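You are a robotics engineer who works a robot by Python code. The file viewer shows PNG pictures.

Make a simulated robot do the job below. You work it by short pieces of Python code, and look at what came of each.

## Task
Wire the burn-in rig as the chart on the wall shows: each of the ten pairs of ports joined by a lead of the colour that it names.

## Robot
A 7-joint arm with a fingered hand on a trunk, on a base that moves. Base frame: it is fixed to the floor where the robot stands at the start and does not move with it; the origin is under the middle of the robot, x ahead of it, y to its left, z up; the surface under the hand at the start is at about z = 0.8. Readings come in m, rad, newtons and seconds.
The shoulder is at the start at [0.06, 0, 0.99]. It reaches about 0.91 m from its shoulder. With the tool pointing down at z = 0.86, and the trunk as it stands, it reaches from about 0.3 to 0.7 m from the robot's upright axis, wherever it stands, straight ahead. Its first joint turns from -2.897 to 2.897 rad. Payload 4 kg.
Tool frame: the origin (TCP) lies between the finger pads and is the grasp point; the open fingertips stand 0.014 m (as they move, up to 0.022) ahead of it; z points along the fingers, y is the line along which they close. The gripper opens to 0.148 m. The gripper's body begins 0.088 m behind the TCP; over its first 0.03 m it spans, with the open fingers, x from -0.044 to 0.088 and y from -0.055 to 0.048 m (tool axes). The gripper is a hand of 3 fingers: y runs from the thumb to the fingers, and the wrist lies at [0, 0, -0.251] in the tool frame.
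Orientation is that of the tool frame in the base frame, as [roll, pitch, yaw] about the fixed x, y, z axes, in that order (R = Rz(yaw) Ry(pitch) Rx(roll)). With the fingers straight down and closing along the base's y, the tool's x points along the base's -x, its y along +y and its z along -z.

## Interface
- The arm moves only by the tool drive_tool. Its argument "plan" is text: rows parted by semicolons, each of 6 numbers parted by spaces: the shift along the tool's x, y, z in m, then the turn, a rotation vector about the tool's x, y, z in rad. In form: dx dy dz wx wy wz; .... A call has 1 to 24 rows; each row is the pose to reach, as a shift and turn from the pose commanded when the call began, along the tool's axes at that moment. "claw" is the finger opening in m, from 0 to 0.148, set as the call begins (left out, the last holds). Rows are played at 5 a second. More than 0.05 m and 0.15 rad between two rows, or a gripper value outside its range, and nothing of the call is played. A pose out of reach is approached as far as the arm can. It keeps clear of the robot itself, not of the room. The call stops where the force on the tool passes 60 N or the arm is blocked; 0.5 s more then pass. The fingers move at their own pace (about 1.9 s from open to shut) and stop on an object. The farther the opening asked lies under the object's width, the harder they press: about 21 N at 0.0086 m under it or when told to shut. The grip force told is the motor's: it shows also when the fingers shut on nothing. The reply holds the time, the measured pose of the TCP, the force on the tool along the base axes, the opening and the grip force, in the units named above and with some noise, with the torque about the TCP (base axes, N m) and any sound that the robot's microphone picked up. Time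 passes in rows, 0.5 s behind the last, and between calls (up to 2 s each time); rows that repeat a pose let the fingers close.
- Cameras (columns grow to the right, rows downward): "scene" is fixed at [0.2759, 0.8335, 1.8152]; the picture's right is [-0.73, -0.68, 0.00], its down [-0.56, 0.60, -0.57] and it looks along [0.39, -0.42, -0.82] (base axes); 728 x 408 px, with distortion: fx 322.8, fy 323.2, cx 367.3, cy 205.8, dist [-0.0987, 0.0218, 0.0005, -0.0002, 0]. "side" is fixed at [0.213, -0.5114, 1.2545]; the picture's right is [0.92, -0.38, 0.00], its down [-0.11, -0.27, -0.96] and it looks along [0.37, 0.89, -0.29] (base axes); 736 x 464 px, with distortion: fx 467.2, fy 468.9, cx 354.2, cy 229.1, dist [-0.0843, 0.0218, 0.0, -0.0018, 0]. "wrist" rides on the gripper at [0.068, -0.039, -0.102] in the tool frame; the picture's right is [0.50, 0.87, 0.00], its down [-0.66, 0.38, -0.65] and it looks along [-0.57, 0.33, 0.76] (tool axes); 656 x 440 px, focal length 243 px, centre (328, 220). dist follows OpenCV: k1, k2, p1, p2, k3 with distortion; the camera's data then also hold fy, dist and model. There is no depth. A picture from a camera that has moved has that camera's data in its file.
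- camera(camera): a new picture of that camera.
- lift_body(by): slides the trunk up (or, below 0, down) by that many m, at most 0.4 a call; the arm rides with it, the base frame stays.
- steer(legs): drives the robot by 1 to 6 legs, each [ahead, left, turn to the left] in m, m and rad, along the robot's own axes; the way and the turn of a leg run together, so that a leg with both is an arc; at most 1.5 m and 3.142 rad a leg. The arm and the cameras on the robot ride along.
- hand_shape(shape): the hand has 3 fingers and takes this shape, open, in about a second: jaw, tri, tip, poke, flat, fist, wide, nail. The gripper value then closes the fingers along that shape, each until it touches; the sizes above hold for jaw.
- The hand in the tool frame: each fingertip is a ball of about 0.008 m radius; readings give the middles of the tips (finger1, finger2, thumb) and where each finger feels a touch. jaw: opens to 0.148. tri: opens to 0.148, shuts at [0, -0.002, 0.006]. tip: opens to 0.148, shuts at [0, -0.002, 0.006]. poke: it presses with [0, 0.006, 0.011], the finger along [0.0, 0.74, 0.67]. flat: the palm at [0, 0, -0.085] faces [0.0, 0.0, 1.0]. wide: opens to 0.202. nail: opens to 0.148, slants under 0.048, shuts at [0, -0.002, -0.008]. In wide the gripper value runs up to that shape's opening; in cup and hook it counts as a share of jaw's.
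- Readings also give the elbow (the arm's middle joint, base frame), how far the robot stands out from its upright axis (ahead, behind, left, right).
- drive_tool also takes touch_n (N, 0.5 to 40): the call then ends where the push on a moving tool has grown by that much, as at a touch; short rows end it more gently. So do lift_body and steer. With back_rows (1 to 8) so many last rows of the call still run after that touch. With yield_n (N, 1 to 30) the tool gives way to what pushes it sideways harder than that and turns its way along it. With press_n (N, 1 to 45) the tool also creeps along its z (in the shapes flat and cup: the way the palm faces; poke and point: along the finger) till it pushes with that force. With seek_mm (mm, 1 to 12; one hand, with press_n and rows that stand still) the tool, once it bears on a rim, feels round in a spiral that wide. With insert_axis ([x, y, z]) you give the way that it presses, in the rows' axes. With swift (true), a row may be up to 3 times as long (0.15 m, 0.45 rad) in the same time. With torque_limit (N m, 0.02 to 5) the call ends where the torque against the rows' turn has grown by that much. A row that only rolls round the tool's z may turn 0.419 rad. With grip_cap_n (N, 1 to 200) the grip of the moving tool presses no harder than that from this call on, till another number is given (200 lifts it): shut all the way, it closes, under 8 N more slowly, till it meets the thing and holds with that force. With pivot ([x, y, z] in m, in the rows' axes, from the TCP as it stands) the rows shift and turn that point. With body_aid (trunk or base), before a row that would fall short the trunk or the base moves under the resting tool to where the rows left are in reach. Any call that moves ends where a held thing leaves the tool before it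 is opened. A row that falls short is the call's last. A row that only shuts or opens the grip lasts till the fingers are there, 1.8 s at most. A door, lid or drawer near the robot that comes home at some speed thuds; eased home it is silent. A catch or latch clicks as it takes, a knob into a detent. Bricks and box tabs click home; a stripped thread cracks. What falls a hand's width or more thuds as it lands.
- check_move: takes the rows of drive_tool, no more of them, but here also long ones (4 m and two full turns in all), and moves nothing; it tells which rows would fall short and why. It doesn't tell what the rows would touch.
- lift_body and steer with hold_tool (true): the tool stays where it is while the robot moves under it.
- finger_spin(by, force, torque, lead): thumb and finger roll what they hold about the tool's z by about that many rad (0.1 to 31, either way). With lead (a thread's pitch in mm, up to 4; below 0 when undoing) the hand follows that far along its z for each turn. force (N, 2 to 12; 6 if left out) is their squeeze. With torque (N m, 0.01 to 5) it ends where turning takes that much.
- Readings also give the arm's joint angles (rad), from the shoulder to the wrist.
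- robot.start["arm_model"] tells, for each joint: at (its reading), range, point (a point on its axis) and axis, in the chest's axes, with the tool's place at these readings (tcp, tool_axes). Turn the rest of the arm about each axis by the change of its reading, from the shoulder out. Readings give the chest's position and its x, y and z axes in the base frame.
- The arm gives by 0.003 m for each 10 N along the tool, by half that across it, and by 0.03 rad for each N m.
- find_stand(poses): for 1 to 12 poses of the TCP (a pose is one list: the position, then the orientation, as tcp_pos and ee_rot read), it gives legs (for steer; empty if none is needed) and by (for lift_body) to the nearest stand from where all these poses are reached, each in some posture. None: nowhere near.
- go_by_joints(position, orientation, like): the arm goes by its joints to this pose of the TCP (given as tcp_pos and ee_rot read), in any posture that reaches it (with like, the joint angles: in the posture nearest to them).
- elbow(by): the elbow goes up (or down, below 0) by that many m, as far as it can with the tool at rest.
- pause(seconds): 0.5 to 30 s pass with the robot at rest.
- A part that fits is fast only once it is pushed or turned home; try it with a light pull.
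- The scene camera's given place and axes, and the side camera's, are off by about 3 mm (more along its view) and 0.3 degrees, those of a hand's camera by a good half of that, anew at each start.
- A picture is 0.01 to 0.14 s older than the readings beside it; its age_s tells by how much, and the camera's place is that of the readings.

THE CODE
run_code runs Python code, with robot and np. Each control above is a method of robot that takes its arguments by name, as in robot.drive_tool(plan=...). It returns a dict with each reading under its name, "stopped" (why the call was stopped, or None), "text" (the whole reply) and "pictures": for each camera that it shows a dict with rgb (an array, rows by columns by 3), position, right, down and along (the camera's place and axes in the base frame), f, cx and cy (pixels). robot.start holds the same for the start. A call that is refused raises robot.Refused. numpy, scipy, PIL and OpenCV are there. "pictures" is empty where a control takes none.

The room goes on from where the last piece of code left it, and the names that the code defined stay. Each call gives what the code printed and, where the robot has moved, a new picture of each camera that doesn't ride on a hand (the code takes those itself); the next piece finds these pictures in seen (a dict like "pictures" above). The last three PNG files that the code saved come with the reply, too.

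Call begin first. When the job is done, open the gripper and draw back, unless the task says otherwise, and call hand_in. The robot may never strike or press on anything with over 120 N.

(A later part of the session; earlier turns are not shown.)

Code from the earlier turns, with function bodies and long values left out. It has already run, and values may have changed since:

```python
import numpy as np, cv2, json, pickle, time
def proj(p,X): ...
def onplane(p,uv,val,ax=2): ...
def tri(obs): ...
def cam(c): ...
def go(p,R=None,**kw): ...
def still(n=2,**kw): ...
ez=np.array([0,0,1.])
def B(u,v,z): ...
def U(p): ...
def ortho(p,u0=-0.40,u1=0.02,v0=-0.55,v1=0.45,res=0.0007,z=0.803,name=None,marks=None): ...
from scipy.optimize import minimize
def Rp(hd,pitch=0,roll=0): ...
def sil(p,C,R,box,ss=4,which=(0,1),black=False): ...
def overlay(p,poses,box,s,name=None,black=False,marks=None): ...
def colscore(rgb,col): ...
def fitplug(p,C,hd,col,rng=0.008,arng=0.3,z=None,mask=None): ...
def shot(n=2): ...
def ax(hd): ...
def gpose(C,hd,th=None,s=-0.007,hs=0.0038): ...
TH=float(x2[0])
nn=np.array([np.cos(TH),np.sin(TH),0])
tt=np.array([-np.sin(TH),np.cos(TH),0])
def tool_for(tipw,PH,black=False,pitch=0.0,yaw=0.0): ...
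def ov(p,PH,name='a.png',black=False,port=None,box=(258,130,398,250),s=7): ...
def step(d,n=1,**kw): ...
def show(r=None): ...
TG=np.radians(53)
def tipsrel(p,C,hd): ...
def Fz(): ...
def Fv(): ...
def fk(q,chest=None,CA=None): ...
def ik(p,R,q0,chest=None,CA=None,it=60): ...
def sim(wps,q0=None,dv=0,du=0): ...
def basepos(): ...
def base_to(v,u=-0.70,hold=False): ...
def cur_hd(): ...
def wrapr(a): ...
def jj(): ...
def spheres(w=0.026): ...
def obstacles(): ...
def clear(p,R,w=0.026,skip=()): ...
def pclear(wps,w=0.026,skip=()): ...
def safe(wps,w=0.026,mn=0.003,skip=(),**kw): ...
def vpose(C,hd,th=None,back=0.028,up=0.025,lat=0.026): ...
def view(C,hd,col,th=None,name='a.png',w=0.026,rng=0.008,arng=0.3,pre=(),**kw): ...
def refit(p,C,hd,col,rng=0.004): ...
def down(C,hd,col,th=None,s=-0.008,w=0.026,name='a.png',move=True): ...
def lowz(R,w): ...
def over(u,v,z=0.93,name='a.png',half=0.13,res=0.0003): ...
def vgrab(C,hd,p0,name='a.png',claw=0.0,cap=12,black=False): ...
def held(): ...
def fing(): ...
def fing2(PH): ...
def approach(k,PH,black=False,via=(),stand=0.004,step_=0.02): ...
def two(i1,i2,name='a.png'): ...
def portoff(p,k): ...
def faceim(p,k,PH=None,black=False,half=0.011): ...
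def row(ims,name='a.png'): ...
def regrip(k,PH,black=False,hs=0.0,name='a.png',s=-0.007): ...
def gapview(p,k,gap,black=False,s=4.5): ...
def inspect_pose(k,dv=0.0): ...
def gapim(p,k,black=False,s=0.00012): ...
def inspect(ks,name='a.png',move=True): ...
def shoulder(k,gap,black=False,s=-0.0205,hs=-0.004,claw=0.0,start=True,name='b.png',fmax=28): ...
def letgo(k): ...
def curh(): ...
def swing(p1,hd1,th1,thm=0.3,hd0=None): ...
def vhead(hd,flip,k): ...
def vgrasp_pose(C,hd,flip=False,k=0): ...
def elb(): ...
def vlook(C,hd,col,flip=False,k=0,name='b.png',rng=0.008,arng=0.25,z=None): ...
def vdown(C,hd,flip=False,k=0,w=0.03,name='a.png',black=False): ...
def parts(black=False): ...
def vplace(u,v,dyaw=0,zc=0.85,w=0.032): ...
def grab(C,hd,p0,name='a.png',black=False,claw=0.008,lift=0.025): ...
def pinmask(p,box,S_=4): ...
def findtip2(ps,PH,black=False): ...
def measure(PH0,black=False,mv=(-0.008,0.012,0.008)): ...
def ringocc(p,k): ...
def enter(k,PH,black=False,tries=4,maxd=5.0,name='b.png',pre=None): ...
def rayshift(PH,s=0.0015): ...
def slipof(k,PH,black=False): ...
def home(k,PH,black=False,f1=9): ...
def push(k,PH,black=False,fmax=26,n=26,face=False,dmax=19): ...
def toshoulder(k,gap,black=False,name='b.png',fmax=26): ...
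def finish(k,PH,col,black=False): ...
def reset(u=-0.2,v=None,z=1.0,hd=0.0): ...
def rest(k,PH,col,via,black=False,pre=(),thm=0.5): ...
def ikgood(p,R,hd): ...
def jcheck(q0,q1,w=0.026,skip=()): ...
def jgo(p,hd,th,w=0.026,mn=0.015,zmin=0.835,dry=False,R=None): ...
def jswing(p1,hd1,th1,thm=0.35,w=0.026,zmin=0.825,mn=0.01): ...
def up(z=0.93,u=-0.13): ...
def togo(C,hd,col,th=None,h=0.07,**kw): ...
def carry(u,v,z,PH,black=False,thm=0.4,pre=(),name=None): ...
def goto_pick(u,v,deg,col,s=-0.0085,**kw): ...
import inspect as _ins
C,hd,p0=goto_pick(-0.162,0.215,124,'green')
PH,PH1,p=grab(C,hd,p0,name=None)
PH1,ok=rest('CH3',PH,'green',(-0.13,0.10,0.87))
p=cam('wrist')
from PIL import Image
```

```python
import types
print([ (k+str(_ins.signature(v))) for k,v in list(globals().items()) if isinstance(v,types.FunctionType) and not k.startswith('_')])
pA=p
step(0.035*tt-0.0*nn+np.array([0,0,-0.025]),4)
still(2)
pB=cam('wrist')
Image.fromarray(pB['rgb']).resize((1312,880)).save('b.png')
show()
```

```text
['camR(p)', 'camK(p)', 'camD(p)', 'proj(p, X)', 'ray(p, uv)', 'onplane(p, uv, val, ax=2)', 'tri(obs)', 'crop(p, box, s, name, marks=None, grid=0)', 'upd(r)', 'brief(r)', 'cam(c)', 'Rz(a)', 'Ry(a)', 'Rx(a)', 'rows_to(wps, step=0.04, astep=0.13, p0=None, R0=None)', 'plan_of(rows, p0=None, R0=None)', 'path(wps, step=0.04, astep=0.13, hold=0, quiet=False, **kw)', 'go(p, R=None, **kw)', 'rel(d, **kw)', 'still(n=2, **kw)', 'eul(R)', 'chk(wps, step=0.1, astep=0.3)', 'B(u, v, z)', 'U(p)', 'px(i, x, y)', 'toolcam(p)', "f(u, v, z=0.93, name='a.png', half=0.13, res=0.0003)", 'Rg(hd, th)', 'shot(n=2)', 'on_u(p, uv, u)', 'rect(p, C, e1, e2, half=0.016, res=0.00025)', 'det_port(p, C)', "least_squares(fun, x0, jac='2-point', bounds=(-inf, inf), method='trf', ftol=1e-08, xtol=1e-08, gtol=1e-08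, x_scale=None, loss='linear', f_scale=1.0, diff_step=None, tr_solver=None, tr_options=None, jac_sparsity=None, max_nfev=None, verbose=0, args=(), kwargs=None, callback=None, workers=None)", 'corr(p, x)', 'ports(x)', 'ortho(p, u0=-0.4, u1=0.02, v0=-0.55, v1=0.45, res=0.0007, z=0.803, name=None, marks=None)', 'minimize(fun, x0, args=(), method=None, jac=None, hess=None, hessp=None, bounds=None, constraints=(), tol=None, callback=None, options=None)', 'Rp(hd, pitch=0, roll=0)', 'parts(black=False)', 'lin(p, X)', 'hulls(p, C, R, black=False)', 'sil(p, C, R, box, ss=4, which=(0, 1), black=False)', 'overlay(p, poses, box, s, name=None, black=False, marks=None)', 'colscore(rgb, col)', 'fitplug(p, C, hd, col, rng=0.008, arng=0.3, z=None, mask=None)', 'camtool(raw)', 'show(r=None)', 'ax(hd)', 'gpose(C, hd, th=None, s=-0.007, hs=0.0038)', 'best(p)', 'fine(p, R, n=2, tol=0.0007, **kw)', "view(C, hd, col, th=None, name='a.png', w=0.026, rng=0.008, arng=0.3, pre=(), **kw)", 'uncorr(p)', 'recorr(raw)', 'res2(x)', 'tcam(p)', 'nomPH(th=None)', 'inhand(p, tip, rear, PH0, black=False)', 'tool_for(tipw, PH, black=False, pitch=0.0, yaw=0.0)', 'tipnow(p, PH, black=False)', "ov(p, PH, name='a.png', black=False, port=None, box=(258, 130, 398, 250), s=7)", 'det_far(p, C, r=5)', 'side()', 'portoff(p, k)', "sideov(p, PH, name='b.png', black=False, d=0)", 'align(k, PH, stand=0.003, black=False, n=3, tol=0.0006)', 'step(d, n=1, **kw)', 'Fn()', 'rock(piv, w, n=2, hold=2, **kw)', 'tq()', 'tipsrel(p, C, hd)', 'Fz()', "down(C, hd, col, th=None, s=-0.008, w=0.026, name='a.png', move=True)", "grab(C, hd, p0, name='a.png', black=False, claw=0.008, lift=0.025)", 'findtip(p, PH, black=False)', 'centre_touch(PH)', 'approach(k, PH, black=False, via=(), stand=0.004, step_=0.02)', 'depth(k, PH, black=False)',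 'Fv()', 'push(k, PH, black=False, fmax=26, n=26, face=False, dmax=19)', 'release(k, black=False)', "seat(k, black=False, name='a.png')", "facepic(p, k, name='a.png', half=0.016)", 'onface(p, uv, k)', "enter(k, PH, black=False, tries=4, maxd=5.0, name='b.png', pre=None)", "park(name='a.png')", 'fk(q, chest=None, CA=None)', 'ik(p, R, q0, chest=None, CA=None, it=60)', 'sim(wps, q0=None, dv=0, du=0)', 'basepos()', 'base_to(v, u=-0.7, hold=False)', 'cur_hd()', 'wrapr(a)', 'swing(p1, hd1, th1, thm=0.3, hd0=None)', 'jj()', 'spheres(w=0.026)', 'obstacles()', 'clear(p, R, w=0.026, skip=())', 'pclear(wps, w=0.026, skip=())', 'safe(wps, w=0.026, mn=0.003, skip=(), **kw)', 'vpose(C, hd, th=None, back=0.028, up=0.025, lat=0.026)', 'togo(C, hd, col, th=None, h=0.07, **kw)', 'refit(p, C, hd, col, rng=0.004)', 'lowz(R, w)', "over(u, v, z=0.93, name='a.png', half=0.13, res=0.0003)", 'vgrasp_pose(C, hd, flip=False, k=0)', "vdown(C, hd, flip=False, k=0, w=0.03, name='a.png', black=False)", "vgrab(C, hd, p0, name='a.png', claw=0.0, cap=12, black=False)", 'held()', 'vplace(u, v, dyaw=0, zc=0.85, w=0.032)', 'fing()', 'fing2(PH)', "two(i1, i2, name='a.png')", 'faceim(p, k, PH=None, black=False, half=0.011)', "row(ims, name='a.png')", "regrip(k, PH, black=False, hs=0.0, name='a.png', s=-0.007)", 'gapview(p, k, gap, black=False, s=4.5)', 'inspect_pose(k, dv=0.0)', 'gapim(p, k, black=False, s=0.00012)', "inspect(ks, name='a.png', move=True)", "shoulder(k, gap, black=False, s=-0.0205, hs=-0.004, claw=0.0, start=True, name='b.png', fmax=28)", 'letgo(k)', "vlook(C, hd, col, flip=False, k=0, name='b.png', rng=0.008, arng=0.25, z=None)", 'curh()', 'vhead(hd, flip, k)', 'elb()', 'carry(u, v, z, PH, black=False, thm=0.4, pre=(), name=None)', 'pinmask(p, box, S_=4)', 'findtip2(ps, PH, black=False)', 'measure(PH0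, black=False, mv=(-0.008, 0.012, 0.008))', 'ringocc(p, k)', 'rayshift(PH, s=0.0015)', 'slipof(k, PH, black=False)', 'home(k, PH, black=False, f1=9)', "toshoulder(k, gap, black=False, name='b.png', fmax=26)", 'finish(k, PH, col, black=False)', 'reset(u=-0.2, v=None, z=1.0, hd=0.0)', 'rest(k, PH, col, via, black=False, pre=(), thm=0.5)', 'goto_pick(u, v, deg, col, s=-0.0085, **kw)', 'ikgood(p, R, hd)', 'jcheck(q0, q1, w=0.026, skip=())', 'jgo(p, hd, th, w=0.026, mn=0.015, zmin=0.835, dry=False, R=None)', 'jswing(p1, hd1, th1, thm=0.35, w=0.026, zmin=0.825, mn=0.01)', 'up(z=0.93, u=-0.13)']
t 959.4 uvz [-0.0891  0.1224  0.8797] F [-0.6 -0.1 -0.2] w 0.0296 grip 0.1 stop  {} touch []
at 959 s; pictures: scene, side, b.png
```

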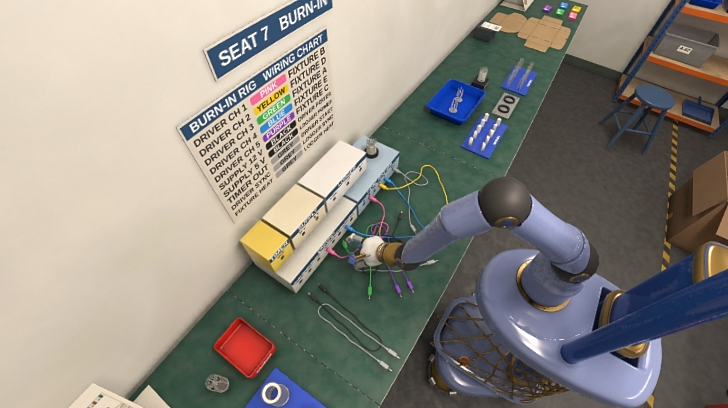

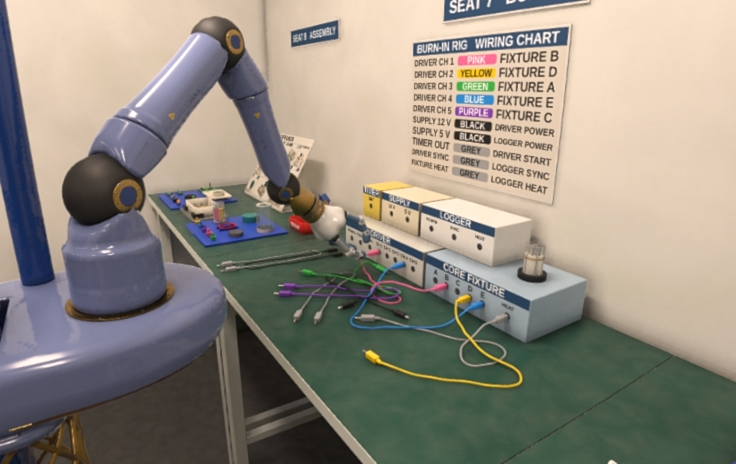

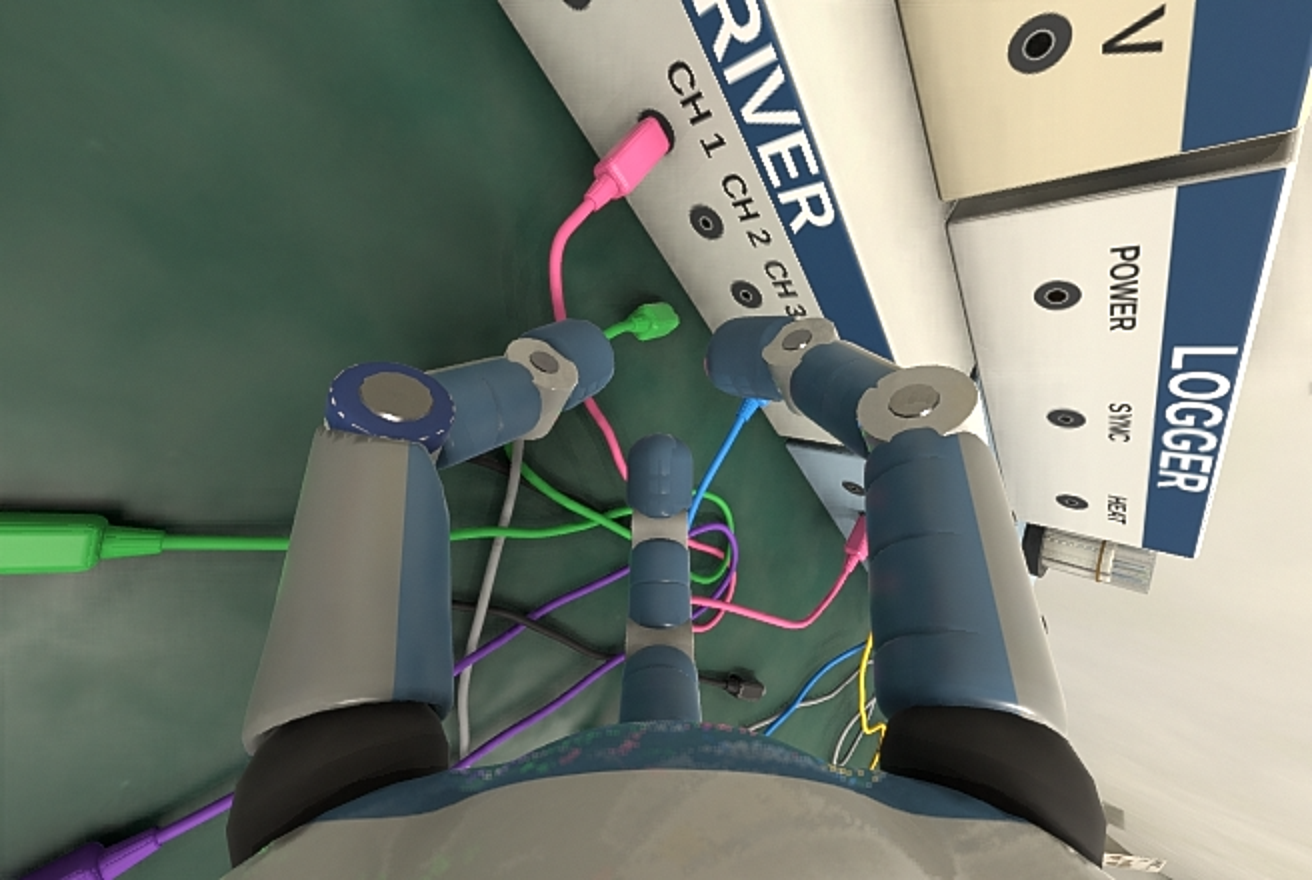

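```python
c0=tri([(pA,(578/2-.25,264/2-.25)),(pB,(654/2-.25,321/2-.25))]); print(c0)
c0=np.array(c0[0]) if isinstance(c0,tuple) else c0
print(U(c0))
print(Rp(TH,0.5))
def score(x,ps,col,black=False):
    C_=B(*x[:3]); R_=Rp(TH+x[3],x[4],x[5]); t=0
    for p_,box,sc in ps:
        s_=sil(p_,C_,R_,box,black=black)
        t+=(s_*sc).sum()
    return -t
def boxat(p_,C_,h=26):
    x,y=np.ravel(proj(p_,C_))[:2]; return (int(x-h),int(y-h),int(x+h),int(y+h))
ps=[]
for p_ in (pA,pB):
    bx=boxat(p_,c0); sc=colscore(p_['rgb'][bx[1]:bx[3],bx[0]:bx[2]],'green'); print(sc.shape,sc.min(),sc.max(), sil(p_,c0,Rp(TH),bx).shape)
    ps.append((p_,bx,sc))
```

```text
(array([0.7011, 0.4882, 0.8176]), [0.8, 0.84])
[-0.0332  0.104   0.8176]
[[ 0.8662 -0.1607 -0.4732]
 [ 0.141   0.987  -0.077 ]
 [ 0.4794  0.      0.8776]]
(52, 52) -1.0 1.0 (52, 52)
(52, 52) -1.0 1.0 (52, 52)
at 959 s; pictures: none, as the robot has not moved
```

```python
bestr=None
for h0 in (-0.4,-0.7):
  for pt in (-0.5,-0.8):
    x0=np.r_[U(c0),h0,pt,0]
    sca=np.array([.002,.002,.002,.15,.15,.3])
    r=minimize(lambda y:score(x0+y*sca,ps,'green'),np.zeros(6),method='Nelder-Mead',options=dict(initial_simplex=np.vstack([np.zeros(6),np.eye(6)]),maxfev=400))
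    x=x0+r.x*sca; print(r.fun,np.round(x[:3],4),np.round(np.degrees(x[3:]),1))
    if bestr is None or r.fun<bestr[0]: bestr=(r.fun,x)
x=bestr[1]; Cg=B(*x[:3]); Rgp=Rp(TH+x[3],x[4],x[5])
row([overlay(p_,[(Cg,Rgp)],boxat(p_,Cg,40),7) for p_ in (pA,pB)])
print(U(Cg+Rgp[:,0]*0.027))
```

```text
-831.796861705922 [-0.0352  0.105   0.8187] [-41.3 -23.1  48.8]
-849.0864513773229 [-0.0359  0.1062  0.8208] [-38.7 -22.4 -37.5]
-851.8408438620639 [-0.0367  0.1067  0.8222] [-39.  -23.  -34.8]
-845.6474861541333 [-0.0357  0.1059  0.8201] [-38.1 -21.9 -36.9]
[-0.0174  0.0911  0.8116]
at 959 s; pictures: a.png
```

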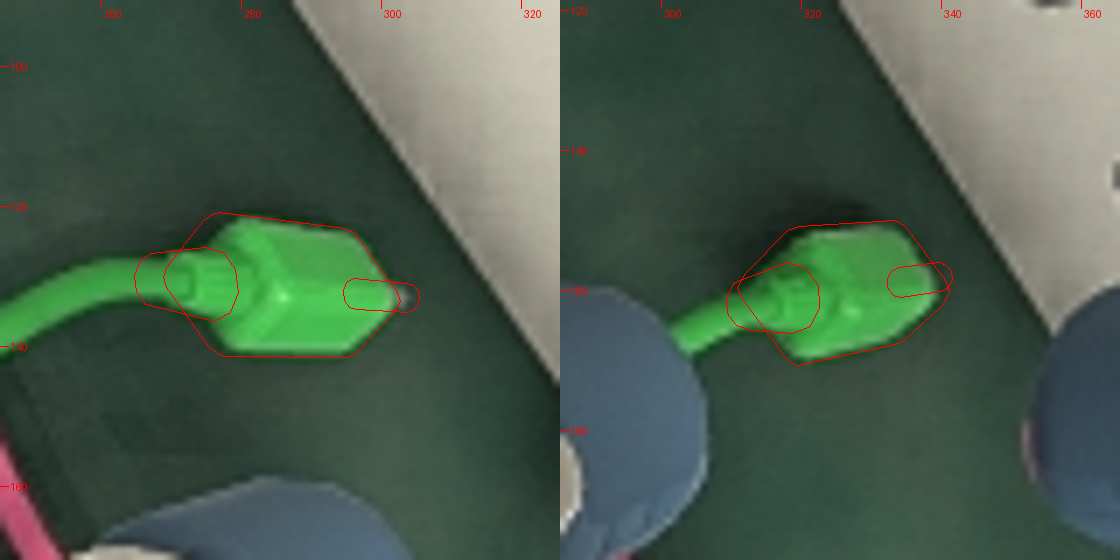

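```python
import dis,io,contextlib
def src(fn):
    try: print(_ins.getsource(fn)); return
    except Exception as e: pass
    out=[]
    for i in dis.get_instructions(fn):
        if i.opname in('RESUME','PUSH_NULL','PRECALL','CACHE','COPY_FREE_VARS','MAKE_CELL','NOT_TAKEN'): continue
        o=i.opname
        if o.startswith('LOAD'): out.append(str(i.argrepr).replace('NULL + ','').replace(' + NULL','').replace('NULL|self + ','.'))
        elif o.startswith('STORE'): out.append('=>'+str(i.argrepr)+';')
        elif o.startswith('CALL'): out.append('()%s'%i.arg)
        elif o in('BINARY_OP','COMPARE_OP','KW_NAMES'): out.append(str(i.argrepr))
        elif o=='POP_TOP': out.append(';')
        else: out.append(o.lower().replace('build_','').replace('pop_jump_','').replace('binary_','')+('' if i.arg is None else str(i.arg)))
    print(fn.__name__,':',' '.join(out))
for fn in (rest,enter,approach,measure,finish,grab,gpose,vgrasp_pose,down,goto_pick): src(fn); print()
```

```text
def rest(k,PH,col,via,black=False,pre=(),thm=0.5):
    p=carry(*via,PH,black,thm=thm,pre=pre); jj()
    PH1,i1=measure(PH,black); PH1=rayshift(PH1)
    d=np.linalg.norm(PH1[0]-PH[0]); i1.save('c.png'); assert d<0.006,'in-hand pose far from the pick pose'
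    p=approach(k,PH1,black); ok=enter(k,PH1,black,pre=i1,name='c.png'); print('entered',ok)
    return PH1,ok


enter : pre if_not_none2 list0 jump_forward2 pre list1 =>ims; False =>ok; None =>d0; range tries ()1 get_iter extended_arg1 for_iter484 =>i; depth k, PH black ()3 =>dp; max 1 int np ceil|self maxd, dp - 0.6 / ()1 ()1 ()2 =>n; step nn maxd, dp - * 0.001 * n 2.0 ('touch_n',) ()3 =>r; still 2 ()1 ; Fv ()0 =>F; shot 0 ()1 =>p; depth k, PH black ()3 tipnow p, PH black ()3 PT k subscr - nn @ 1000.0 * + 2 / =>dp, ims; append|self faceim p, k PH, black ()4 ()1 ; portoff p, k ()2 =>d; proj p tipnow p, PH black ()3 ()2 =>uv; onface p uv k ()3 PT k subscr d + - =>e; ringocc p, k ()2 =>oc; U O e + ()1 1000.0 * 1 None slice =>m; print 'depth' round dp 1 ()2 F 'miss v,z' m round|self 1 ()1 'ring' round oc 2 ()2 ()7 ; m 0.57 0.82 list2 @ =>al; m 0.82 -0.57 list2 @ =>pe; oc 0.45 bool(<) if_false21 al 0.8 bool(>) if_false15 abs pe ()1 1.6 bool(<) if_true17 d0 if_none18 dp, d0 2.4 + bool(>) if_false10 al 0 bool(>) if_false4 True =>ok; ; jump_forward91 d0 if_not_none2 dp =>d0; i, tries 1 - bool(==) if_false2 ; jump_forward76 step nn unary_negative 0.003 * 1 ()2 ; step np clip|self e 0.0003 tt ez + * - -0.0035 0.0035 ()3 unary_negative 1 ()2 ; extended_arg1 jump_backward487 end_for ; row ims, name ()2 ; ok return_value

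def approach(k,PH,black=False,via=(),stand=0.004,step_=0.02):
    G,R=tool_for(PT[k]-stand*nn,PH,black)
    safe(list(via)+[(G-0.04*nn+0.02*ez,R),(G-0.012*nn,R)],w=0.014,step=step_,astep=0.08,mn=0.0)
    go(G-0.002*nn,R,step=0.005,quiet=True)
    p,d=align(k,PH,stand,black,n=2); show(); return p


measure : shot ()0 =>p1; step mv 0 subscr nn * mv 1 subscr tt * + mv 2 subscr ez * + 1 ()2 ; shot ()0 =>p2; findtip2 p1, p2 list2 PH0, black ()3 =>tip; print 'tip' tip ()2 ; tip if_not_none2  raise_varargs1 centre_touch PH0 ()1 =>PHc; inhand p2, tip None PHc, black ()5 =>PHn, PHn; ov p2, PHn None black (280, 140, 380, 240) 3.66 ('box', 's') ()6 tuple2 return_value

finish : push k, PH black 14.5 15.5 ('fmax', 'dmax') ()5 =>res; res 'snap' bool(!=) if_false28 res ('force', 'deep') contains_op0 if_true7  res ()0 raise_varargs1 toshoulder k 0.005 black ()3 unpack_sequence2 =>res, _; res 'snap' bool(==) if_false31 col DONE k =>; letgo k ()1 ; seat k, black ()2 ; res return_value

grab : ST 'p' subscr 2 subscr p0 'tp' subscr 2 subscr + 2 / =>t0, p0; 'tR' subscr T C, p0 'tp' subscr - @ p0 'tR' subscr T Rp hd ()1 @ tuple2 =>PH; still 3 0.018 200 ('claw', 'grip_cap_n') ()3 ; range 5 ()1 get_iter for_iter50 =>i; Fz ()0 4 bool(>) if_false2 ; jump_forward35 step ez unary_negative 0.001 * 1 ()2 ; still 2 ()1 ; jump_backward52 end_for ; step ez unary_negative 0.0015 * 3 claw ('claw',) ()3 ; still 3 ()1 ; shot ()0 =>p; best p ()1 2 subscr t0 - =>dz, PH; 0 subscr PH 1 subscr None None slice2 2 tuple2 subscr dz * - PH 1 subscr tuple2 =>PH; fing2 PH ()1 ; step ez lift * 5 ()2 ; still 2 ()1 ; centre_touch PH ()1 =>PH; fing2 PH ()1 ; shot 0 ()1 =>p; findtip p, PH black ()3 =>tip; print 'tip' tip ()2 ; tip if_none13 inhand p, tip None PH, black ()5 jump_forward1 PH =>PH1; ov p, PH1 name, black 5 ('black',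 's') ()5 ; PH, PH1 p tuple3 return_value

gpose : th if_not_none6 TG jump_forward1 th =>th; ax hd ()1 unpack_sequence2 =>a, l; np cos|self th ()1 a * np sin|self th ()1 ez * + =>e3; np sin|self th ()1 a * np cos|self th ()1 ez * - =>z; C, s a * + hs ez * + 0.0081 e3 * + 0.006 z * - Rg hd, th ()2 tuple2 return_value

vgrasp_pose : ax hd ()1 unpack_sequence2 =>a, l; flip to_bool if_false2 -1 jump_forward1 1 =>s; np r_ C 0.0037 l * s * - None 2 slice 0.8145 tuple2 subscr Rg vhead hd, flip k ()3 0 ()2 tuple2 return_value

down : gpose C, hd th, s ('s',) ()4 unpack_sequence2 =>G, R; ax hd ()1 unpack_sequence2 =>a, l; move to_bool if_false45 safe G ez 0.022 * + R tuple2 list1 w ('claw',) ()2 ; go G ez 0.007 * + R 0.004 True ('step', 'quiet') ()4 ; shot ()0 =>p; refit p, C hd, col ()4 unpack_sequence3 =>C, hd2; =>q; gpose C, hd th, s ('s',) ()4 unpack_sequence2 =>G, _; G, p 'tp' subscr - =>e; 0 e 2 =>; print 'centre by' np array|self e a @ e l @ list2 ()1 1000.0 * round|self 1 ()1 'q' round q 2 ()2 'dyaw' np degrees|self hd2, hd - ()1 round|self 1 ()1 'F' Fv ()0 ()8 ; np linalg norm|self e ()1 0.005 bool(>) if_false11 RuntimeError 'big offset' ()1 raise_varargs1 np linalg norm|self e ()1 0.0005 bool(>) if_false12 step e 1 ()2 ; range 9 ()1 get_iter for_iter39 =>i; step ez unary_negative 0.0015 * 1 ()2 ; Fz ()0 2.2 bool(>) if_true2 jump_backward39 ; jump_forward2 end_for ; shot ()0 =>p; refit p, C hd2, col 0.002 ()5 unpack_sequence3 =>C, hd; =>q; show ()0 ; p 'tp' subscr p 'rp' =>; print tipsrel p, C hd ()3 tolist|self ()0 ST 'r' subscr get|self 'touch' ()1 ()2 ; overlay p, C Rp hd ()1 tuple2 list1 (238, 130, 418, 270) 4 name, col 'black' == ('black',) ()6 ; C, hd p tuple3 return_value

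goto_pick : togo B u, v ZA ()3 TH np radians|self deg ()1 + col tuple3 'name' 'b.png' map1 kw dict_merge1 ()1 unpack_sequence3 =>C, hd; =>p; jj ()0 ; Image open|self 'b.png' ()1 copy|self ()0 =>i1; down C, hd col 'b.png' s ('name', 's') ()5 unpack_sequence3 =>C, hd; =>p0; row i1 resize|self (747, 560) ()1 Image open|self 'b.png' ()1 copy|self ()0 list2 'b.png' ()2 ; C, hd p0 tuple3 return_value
at 959 s; pictures: none, as the robot has not moved
```

```python
for fn in (clear,obstacles,spheres,fitplug,carry,togo,view,vpose,letgo,ringocc): src(fn); print()
Cg=B(-0.0305,0.102,0.8135); hdg=TH+np.radians(-39); pg=np.radians(-22)
def gpose3(C,hd,pitch,thr=TG,s=-0.0085,hs=0.0038):
    # pose for a plug pitched by 'pitch' (neg = nose down)
    G,R=gpose(np.zeros(3),hd,thr,s,hs)
    Q=Rp(hd,pitch)@Rp(hd).T
    return C+Q@G,Q@R
for dh in (-39,-25,-10):
  for thr in (53,60,66):
    G,R=gpose3(Cg,TH+np.radians(dh),pg,np.radians(thr),hs=0.002)
    print(dh,thr,np.round(U(G),4),[clear(G,R,w) for w in (0.026,0.014)])
```

```text
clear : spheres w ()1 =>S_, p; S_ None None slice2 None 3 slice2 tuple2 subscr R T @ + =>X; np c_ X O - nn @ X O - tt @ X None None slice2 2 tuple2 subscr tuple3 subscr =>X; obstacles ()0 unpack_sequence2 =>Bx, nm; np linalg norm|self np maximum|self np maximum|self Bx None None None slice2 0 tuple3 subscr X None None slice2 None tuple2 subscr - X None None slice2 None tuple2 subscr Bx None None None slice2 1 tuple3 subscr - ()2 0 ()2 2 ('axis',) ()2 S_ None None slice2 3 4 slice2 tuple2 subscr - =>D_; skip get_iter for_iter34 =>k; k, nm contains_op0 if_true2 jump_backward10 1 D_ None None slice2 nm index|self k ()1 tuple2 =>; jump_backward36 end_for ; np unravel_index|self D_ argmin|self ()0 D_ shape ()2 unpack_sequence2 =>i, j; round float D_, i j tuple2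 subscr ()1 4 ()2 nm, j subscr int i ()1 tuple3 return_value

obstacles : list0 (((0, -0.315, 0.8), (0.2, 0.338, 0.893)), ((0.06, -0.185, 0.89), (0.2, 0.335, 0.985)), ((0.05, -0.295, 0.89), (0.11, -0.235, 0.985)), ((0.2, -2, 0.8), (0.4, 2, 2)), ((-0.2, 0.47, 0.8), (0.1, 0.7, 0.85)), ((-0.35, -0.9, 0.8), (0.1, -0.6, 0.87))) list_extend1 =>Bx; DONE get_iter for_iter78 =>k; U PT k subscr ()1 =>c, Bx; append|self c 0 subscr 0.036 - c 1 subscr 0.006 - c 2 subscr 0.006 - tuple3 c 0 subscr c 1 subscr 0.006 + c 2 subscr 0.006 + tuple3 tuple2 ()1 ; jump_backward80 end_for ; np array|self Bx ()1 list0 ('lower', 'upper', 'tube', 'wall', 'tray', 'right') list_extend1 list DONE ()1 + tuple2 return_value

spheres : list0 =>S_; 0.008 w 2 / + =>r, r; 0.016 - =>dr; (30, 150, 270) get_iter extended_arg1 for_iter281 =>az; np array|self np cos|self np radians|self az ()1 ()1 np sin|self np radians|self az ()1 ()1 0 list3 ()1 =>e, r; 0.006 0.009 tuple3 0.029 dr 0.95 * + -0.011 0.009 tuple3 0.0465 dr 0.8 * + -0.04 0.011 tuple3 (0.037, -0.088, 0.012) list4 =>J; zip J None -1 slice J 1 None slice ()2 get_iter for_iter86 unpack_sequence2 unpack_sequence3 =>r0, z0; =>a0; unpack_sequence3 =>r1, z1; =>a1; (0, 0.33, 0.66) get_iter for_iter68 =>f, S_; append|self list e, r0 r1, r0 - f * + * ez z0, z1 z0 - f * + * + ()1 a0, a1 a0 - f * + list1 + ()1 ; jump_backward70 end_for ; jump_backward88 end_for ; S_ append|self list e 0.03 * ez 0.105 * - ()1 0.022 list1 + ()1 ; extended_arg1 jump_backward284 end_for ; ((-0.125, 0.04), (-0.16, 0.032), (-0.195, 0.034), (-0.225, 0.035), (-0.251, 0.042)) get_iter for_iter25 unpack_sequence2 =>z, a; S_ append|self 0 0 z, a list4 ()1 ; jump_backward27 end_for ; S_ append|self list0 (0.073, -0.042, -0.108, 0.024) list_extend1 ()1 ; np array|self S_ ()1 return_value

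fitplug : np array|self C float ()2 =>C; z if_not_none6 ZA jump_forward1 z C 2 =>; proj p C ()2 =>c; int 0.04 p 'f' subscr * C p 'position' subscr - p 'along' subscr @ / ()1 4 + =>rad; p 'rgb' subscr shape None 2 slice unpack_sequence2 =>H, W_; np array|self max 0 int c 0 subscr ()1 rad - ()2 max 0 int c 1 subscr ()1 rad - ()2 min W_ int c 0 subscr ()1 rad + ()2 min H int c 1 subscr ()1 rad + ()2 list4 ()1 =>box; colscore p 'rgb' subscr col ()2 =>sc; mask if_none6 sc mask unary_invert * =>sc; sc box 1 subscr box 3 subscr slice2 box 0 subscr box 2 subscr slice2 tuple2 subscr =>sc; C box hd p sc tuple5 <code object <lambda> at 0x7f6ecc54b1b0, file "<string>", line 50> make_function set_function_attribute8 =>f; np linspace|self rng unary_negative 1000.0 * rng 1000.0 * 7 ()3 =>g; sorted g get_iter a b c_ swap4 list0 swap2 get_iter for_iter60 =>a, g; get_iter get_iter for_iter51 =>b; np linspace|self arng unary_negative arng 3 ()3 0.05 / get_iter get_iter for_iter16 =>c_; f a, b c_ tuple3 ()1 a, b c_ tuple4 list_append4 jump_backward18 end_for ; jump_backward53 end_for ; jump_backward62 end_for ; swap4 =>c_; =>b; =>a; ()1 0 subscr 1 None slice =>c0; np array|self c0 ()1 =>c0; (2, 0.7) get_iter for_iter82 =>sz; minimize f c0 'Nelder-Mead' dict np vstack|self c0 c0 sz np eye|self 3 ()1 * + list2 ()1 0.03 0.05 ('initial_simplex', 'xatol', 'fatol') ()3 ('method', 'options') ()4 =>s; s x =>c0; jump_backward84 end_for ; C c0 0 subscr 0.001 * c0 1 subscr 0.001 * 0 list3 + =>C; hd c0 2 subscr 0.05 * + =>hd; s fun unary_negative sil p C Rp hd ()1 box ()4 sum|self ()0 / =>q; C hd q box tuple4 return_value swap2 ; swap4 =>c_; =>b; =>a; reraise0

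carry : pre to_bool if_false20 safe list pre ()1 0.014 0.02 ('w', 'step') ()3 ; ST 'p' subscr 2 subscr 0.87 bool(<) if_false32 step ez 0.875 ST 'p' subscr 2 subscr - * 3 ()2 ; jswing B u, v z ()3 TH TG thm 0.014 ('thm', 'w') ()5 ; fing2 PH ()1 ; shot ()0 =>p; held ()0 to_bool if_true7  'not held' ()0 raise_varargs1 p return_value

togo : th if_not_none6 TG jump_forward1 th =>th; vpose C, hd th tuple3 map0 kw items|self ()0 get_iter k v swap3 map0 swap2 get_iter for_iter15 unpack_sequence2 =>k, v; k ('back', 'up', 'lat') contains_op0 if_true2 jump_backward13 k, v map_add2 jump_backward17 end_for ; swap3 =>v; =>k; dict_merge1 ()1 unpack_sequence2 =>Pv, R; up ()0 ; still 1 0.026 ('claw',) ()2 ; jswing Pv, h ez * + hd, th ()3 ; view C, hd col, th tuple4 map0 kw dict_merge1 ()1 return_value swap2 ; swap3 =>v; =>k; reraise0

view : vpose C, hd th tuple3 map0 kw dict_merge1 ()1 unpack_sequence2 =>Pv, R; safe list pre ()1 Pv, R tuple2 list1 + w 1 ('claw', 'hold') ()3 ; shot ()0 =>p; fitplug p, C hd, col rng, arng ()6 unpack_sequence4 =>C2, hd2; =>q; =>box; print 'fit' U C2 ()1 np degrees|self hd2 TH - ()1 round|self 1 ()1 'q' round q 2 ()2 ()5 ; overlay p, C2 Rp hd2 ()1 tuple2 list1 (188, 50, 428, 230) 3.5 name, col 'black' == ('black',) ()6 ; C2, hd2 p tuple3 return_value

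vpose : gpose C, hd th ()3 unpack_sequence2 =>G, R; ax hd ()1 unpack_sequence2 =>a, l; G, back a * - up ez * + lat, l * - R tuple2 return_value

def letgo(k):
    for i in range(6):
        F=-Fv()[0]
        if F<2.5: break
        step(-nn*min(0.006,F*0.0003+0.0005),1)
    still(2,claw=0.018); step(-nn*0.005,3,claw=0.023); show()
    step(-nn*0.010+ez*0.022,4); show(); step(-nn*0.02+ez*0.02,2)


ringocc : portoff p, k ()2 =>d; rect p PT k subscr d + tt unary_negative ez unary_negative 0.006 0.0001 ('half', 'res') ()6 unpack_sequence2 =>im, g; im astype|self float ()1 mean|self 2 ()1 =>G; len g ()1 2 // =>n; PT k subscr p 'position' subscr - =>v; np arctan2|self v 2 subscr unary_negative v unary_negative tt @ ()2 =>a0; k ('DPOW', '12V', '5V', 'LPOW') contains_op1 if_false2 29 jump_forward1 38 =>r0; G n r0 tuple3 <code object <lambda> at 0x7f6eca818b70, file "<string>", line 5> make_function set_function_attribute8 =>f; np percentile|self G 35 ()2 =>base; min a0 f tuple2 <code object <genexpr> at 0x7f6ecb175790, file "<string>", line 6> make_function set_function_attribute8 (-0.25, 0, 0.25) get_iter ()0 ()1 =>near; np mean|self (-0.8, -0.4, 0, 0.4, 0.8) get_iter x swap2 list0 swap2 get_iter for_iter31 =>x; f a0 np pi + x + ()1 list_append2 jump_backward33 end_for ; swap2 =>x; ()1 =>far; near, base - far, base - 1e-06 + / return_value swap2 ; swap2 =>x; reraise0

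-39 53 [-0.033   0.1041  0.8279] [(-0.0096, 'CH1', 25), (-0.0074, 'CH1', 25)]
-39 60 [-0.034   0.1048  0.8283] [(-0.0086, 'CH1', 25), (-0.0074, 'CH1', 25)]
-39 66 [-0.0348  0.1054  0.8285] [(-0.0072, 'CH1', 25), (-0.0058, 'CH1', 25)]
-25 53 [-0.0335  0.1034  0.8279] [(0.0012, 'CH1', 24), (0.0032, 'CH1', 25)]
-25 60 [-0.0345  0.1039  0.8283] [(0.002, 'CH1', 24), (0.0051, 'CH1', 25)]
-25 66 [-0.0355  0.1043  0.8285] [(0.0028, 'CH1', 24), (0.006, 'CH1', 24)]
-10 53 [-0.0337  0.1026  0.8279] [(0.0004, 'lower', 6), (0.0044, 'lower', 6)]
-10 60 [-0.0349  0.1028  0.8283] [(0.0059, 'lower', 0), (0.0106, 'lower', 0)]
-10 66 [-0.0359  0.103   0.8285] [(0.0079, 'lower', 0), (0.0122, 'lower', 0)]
at 959 s; pictures: none, as the robot has not moved
```

```python
pin=Cg+Rp(hdg,pg)[:,0]*(-0.0075)
hdh=TH+np.radians(-19)
G,R=gpose3(pin,hdh,pg,np.radians(62),s=0.0,hs=0.002)
print(U(G),clear(G,R,0.024))
safe([(G+0.03*ez-0.015*nn,R)],w=0.024,claw=0.024)
pC=shot()
ps=[]
for p_ in (pA,pB,pC):
    bx=boxat(p_,Cg); sc=colscore(p_['rgb'][bx[1]:bx[3],bx[0]:bx[2]],'green'); ps.append((p_,bx,sc))
row([overlay(pC,[(Cg,Rp(hdg,pg,-0.6))],(238,110,418,270),5)]); show()
```

```text
[-0.033   0.1054  0.828 ] (0.0049, 'CH1', 24)
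t 961.0 uvz [-0.0463  0.1051  0.8571] F [-0.2  0.2  0.1] w 0.0224 grip 0.0 stop  {} touch []
at 961 s; pictures: scene, side, a.png
```

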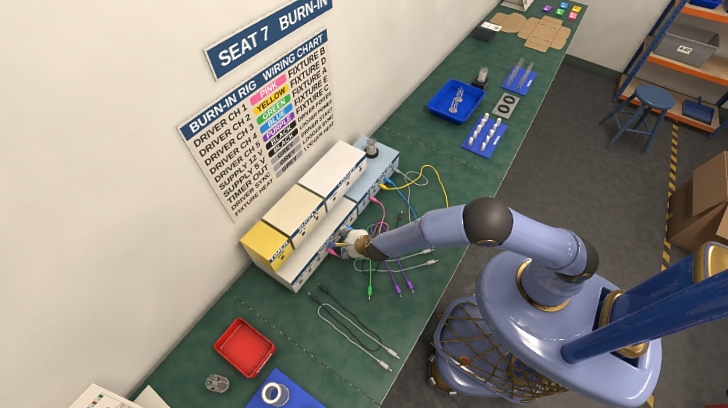

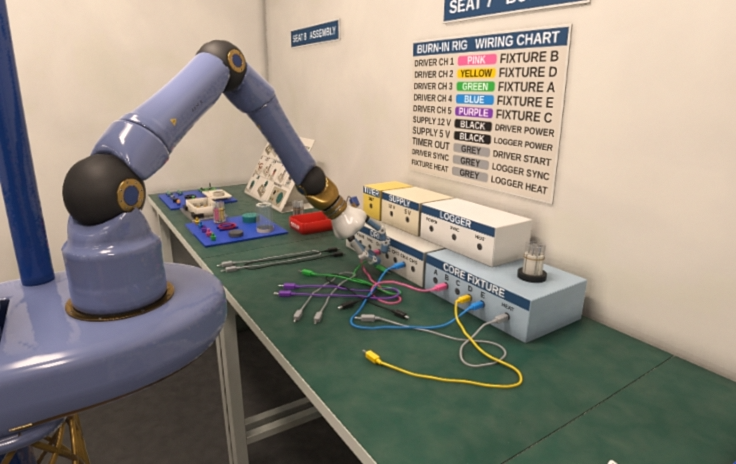

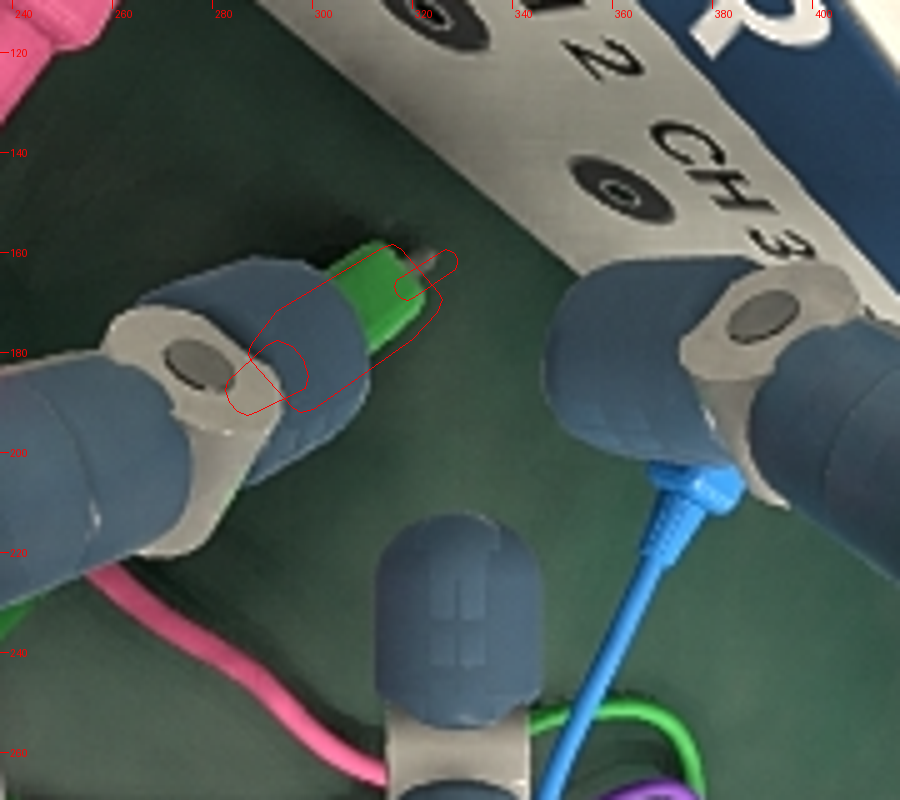

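```python
t3=tri([(pA,(303.5,133.0)),(pC,(324.3,160.3))]); print(U(t3[0]),t3[1])
print(U(onplane(pC,(324.3,160.3),0.803)),U(onplane(pA,(303.5,133.0),0.803)))
def sc2(x):
    C_=B(*x[:3]); R_=Rp(TH+x[3],x[4],x[5])
    return score(x,ps[:2],'green')+8*np.sum((np.ravel(proj(pC,C_+R_[:,0]*0.0255))-np.array([324.3,160.3]))**2)
for ro in (-0.6,0.8):
    x0=np.array([-0.028,0.1,0.81,-0.7,-0.3,ro])
    r=minimize(lambda y:sc2(x0+y*sca),np.zeros(6),method='Nelder-Mead',options=dict(initial_simplex=np.vstack([np.zeros(6),np.eye(6)]),maxfev=600))
    x=x0+r.x*sca; print(r.fun,np.round(x[:3],4),np.round(np.degrees(x[3:]),1))
Cg=B(*x[:3]); Rgp=Rp(TH+x[3],x[4],x[5])
row([overlay(p_,[(Cg,Rgp)],boxat(p_,Cg,40),6) for p_ in (pA,pB,pC)])
```

```text
[-0.0114  0.0878  0.8009] [0.09, 0.07]
[-0.012   0.0891  0.803 ] [-0.0127  0.0885  0.803 ]
-788.8064903928137 [-0.0314  0.1028  0.8123] [-36.3 -21.3 -49. ]
-781.0082099289903 [-0.0305  0.1024  0.8113] [-37.8 -22.1  47. ]
at 961 s; pictures: a.png
```

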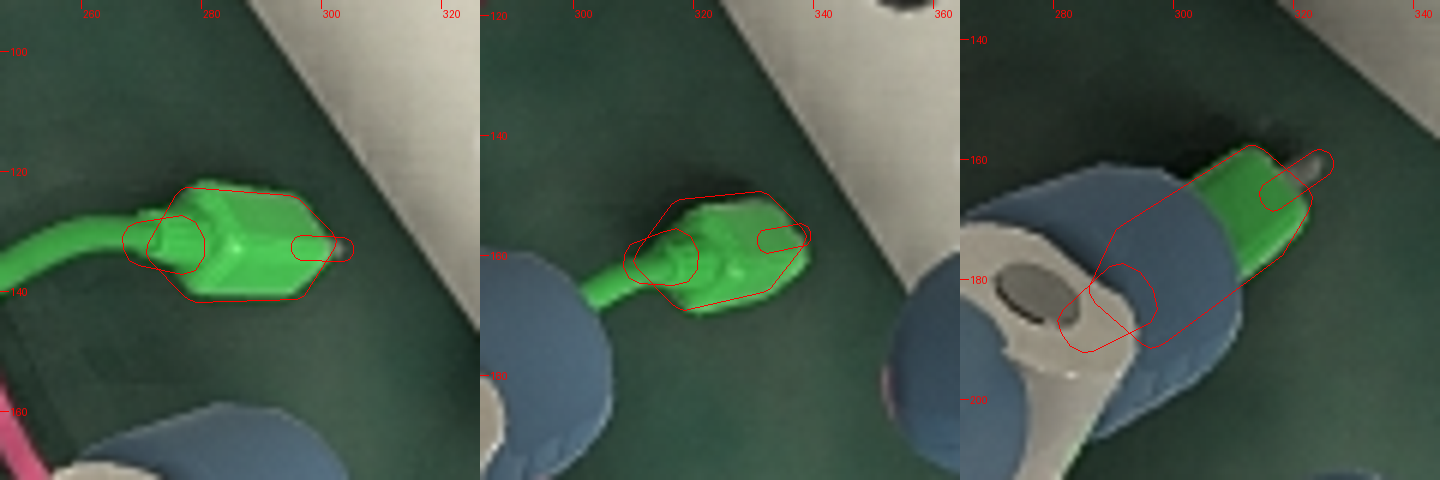

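```python
Cg=B(-0.031,0.1026,0.8118); hdg=TH+np.radians(-37)
pin=Cg+Rp(hdg,pg)[:,0]*(-0.006)
G,R=gpose3(pin,hdh,pg,np.radians(62),s=0.0,hs=0.0005)
print(U(G),clear(G,R,0.024))
go(G+0.014*ez,R,step=0.006,quiet=True); print(Fv())
go(G,R,step=0.002,quiet=True,touch_n=4); show()
p1=shot(); print(tipsrel(p1,pin,hdh).tolist())
i1=overlay(p1,[(Cg,Rp(hdg,pg,0.8))],(258,130,398,250),5)
still(3,claw=0.017); still(4,claw=0.008); show()
p2=shot(); print(tipsrel(p2,pin,hdh).tolist())
i2=overlay(p2,[(Cg,Rp(hdg,pg,0.8))],(258,130,398,250),5)
row([i1,i2])
```

```text
[-0.033   0.1051  0.8243] (0.0052, 'CH1', 24)
[0.5 0.3 0. ]
t 964.0 uvz [-0.0324  0.104   0.823 ] F [ 0.7 -0.7  1. ] w 0.0224 grip 0.0 stop  {} touch []
[[21.6, -0.6, 17.3], [-1.0, -17.4, -2.2], [-0.9, 16.2, -2.2]]
t 967.5 uvz [-0.0327  0.1041  0.8231] F [-0.4  0.4  0.5] w 0.0111 grip 6.2 stop  {} touch [1, 1, 1]
[[11.3, 0.2, 11.3], [3.0, -12.5, 1.4], [1.3, 9.9, 0.5]]
at 968 s; pictures: scene, side, a.png
```

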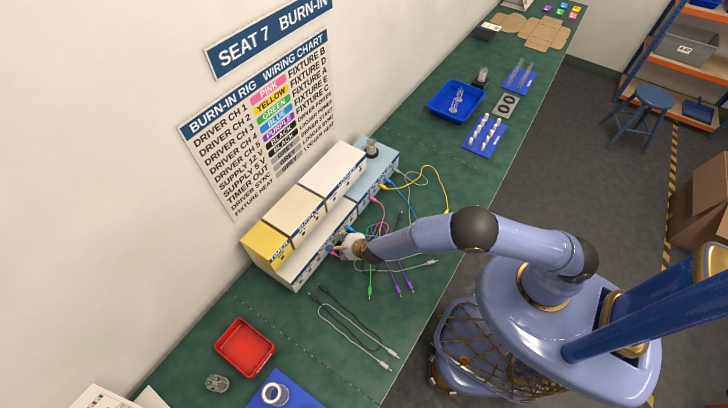

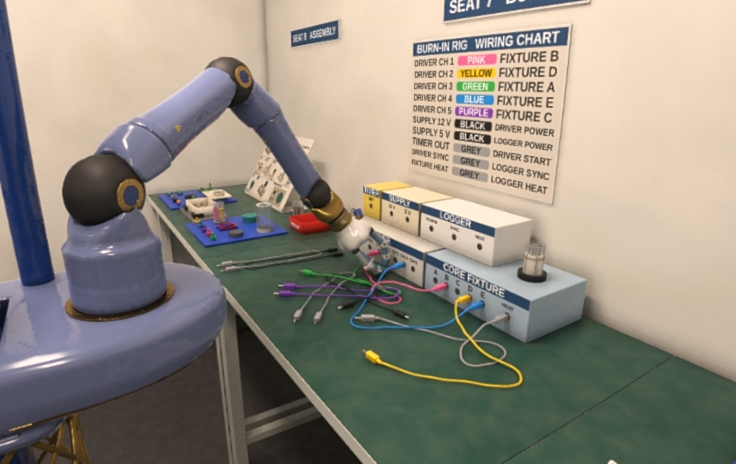

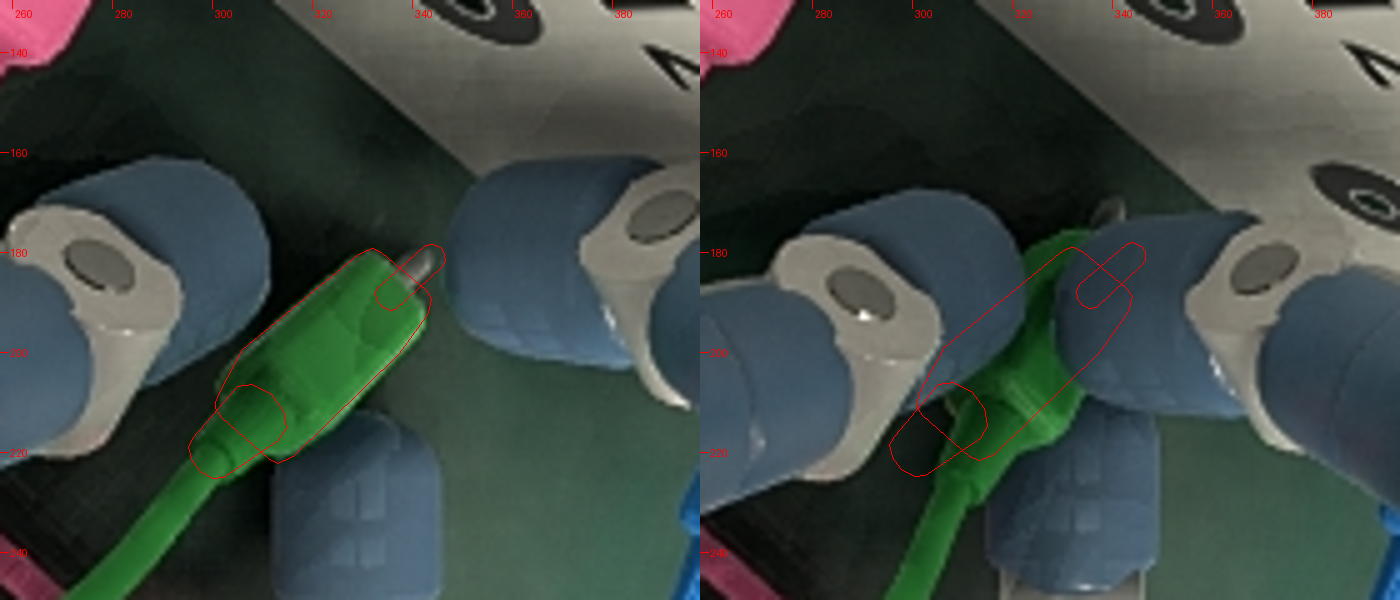

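```python
Cn=pin+Rp(hdh,pg)[:,0]*0.006-0.0013*ax(hdh)[1]
PH=(p2['tR'].T@(Cn-p2['tp']),p2['tR'].T@Rp(hdh,pg))
step(0.02*ez-0.006*nn,5); step(0.025*ez-0.03*nn,5); still(2); fing2(PH)
p3=shot(0); i1=ov(p3,PH,None,s=5); row([i1]); show()
```

```text
w 0.0114 grip 5.5 F [ 0.  -0.  -0.6] tips [[-0.2, 1.9, 14.6], [-4.2, -10.8, 2.3], [-6.2, 12.4, 1.6]] touch [[-0.8, 0.5, 8.1], [-4.5, -5.5, 1.9], [-6.4, 6.7, 2.8]]
t 971.4 uvz [-0.0672  0.1041  0.8675] F [ 0.  -0.  -0.6] w 0.0114 grip 5.5 stop  {} touch [1, 1, 1]
at 971 s; pictures: scene, side, a.png
```

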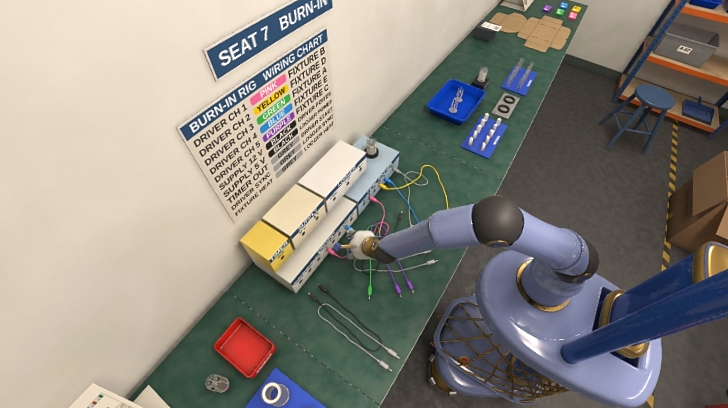

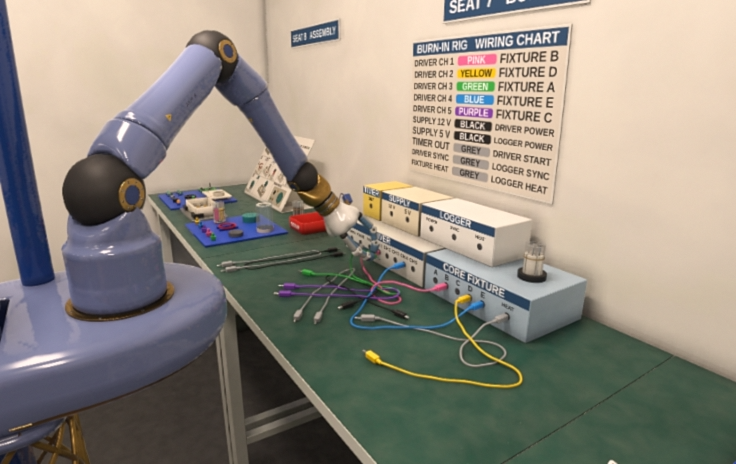

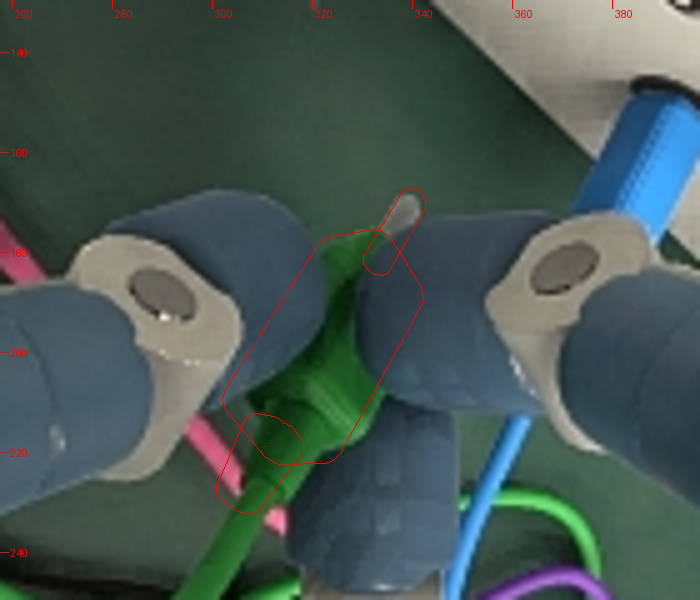

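```python
G,R=tool_for(B(-0.09,0.087,0.865),PH)
safe([(G,R)],w=0.014,step=0.015,astep=0.06); jj()
PH1,i1=measure(PH)
p=approach('CH3',PH1)
p=shot(); row([i1,ov(p,PH1,None,port='CH3',box=(290,135,390,235),s=3.66),faceim(p,'CH3',PH1)],'a.png'); fing2(PH1)
```

```text
q [-0.63, 0.831, -0.19, 2.271, 0.445, -0.974, 1.162] elbow [-0.41  0.1   1.31]
tip [339.3199 169.2713]
pinch at [-5.5  0.9  1.6]
inhand mm [-0.6 -0.1 -0. ] yaw,pitch deg [-0.3 -0.2] res [-0.  -0.1  0.   0. ]
port seen off [-0.   0.7  0.4] tip err [-1.4 -0.2 -0.9]
t 980.1 uvz [-0.0391  0.0868  0.8428] F [-0.2  0.2 -0. ] w 0.0102 grip 3.9 stop  {} touch [1, 1, 1]
w 0.0102 grip 3.8 F [-0.3 -0.1 -0.2] tips [[0.3, 1.0, 14.6], [-4.3, -12.1, 2.2], [-4.5, 11.6, 0.6]] touch [[-1.2, -0.2, 8.3], [-4.3, -7.0, 1.9], [-5.5, 5.7, 0.1]]
at 981 s; pictures: scene, side, a.png
```

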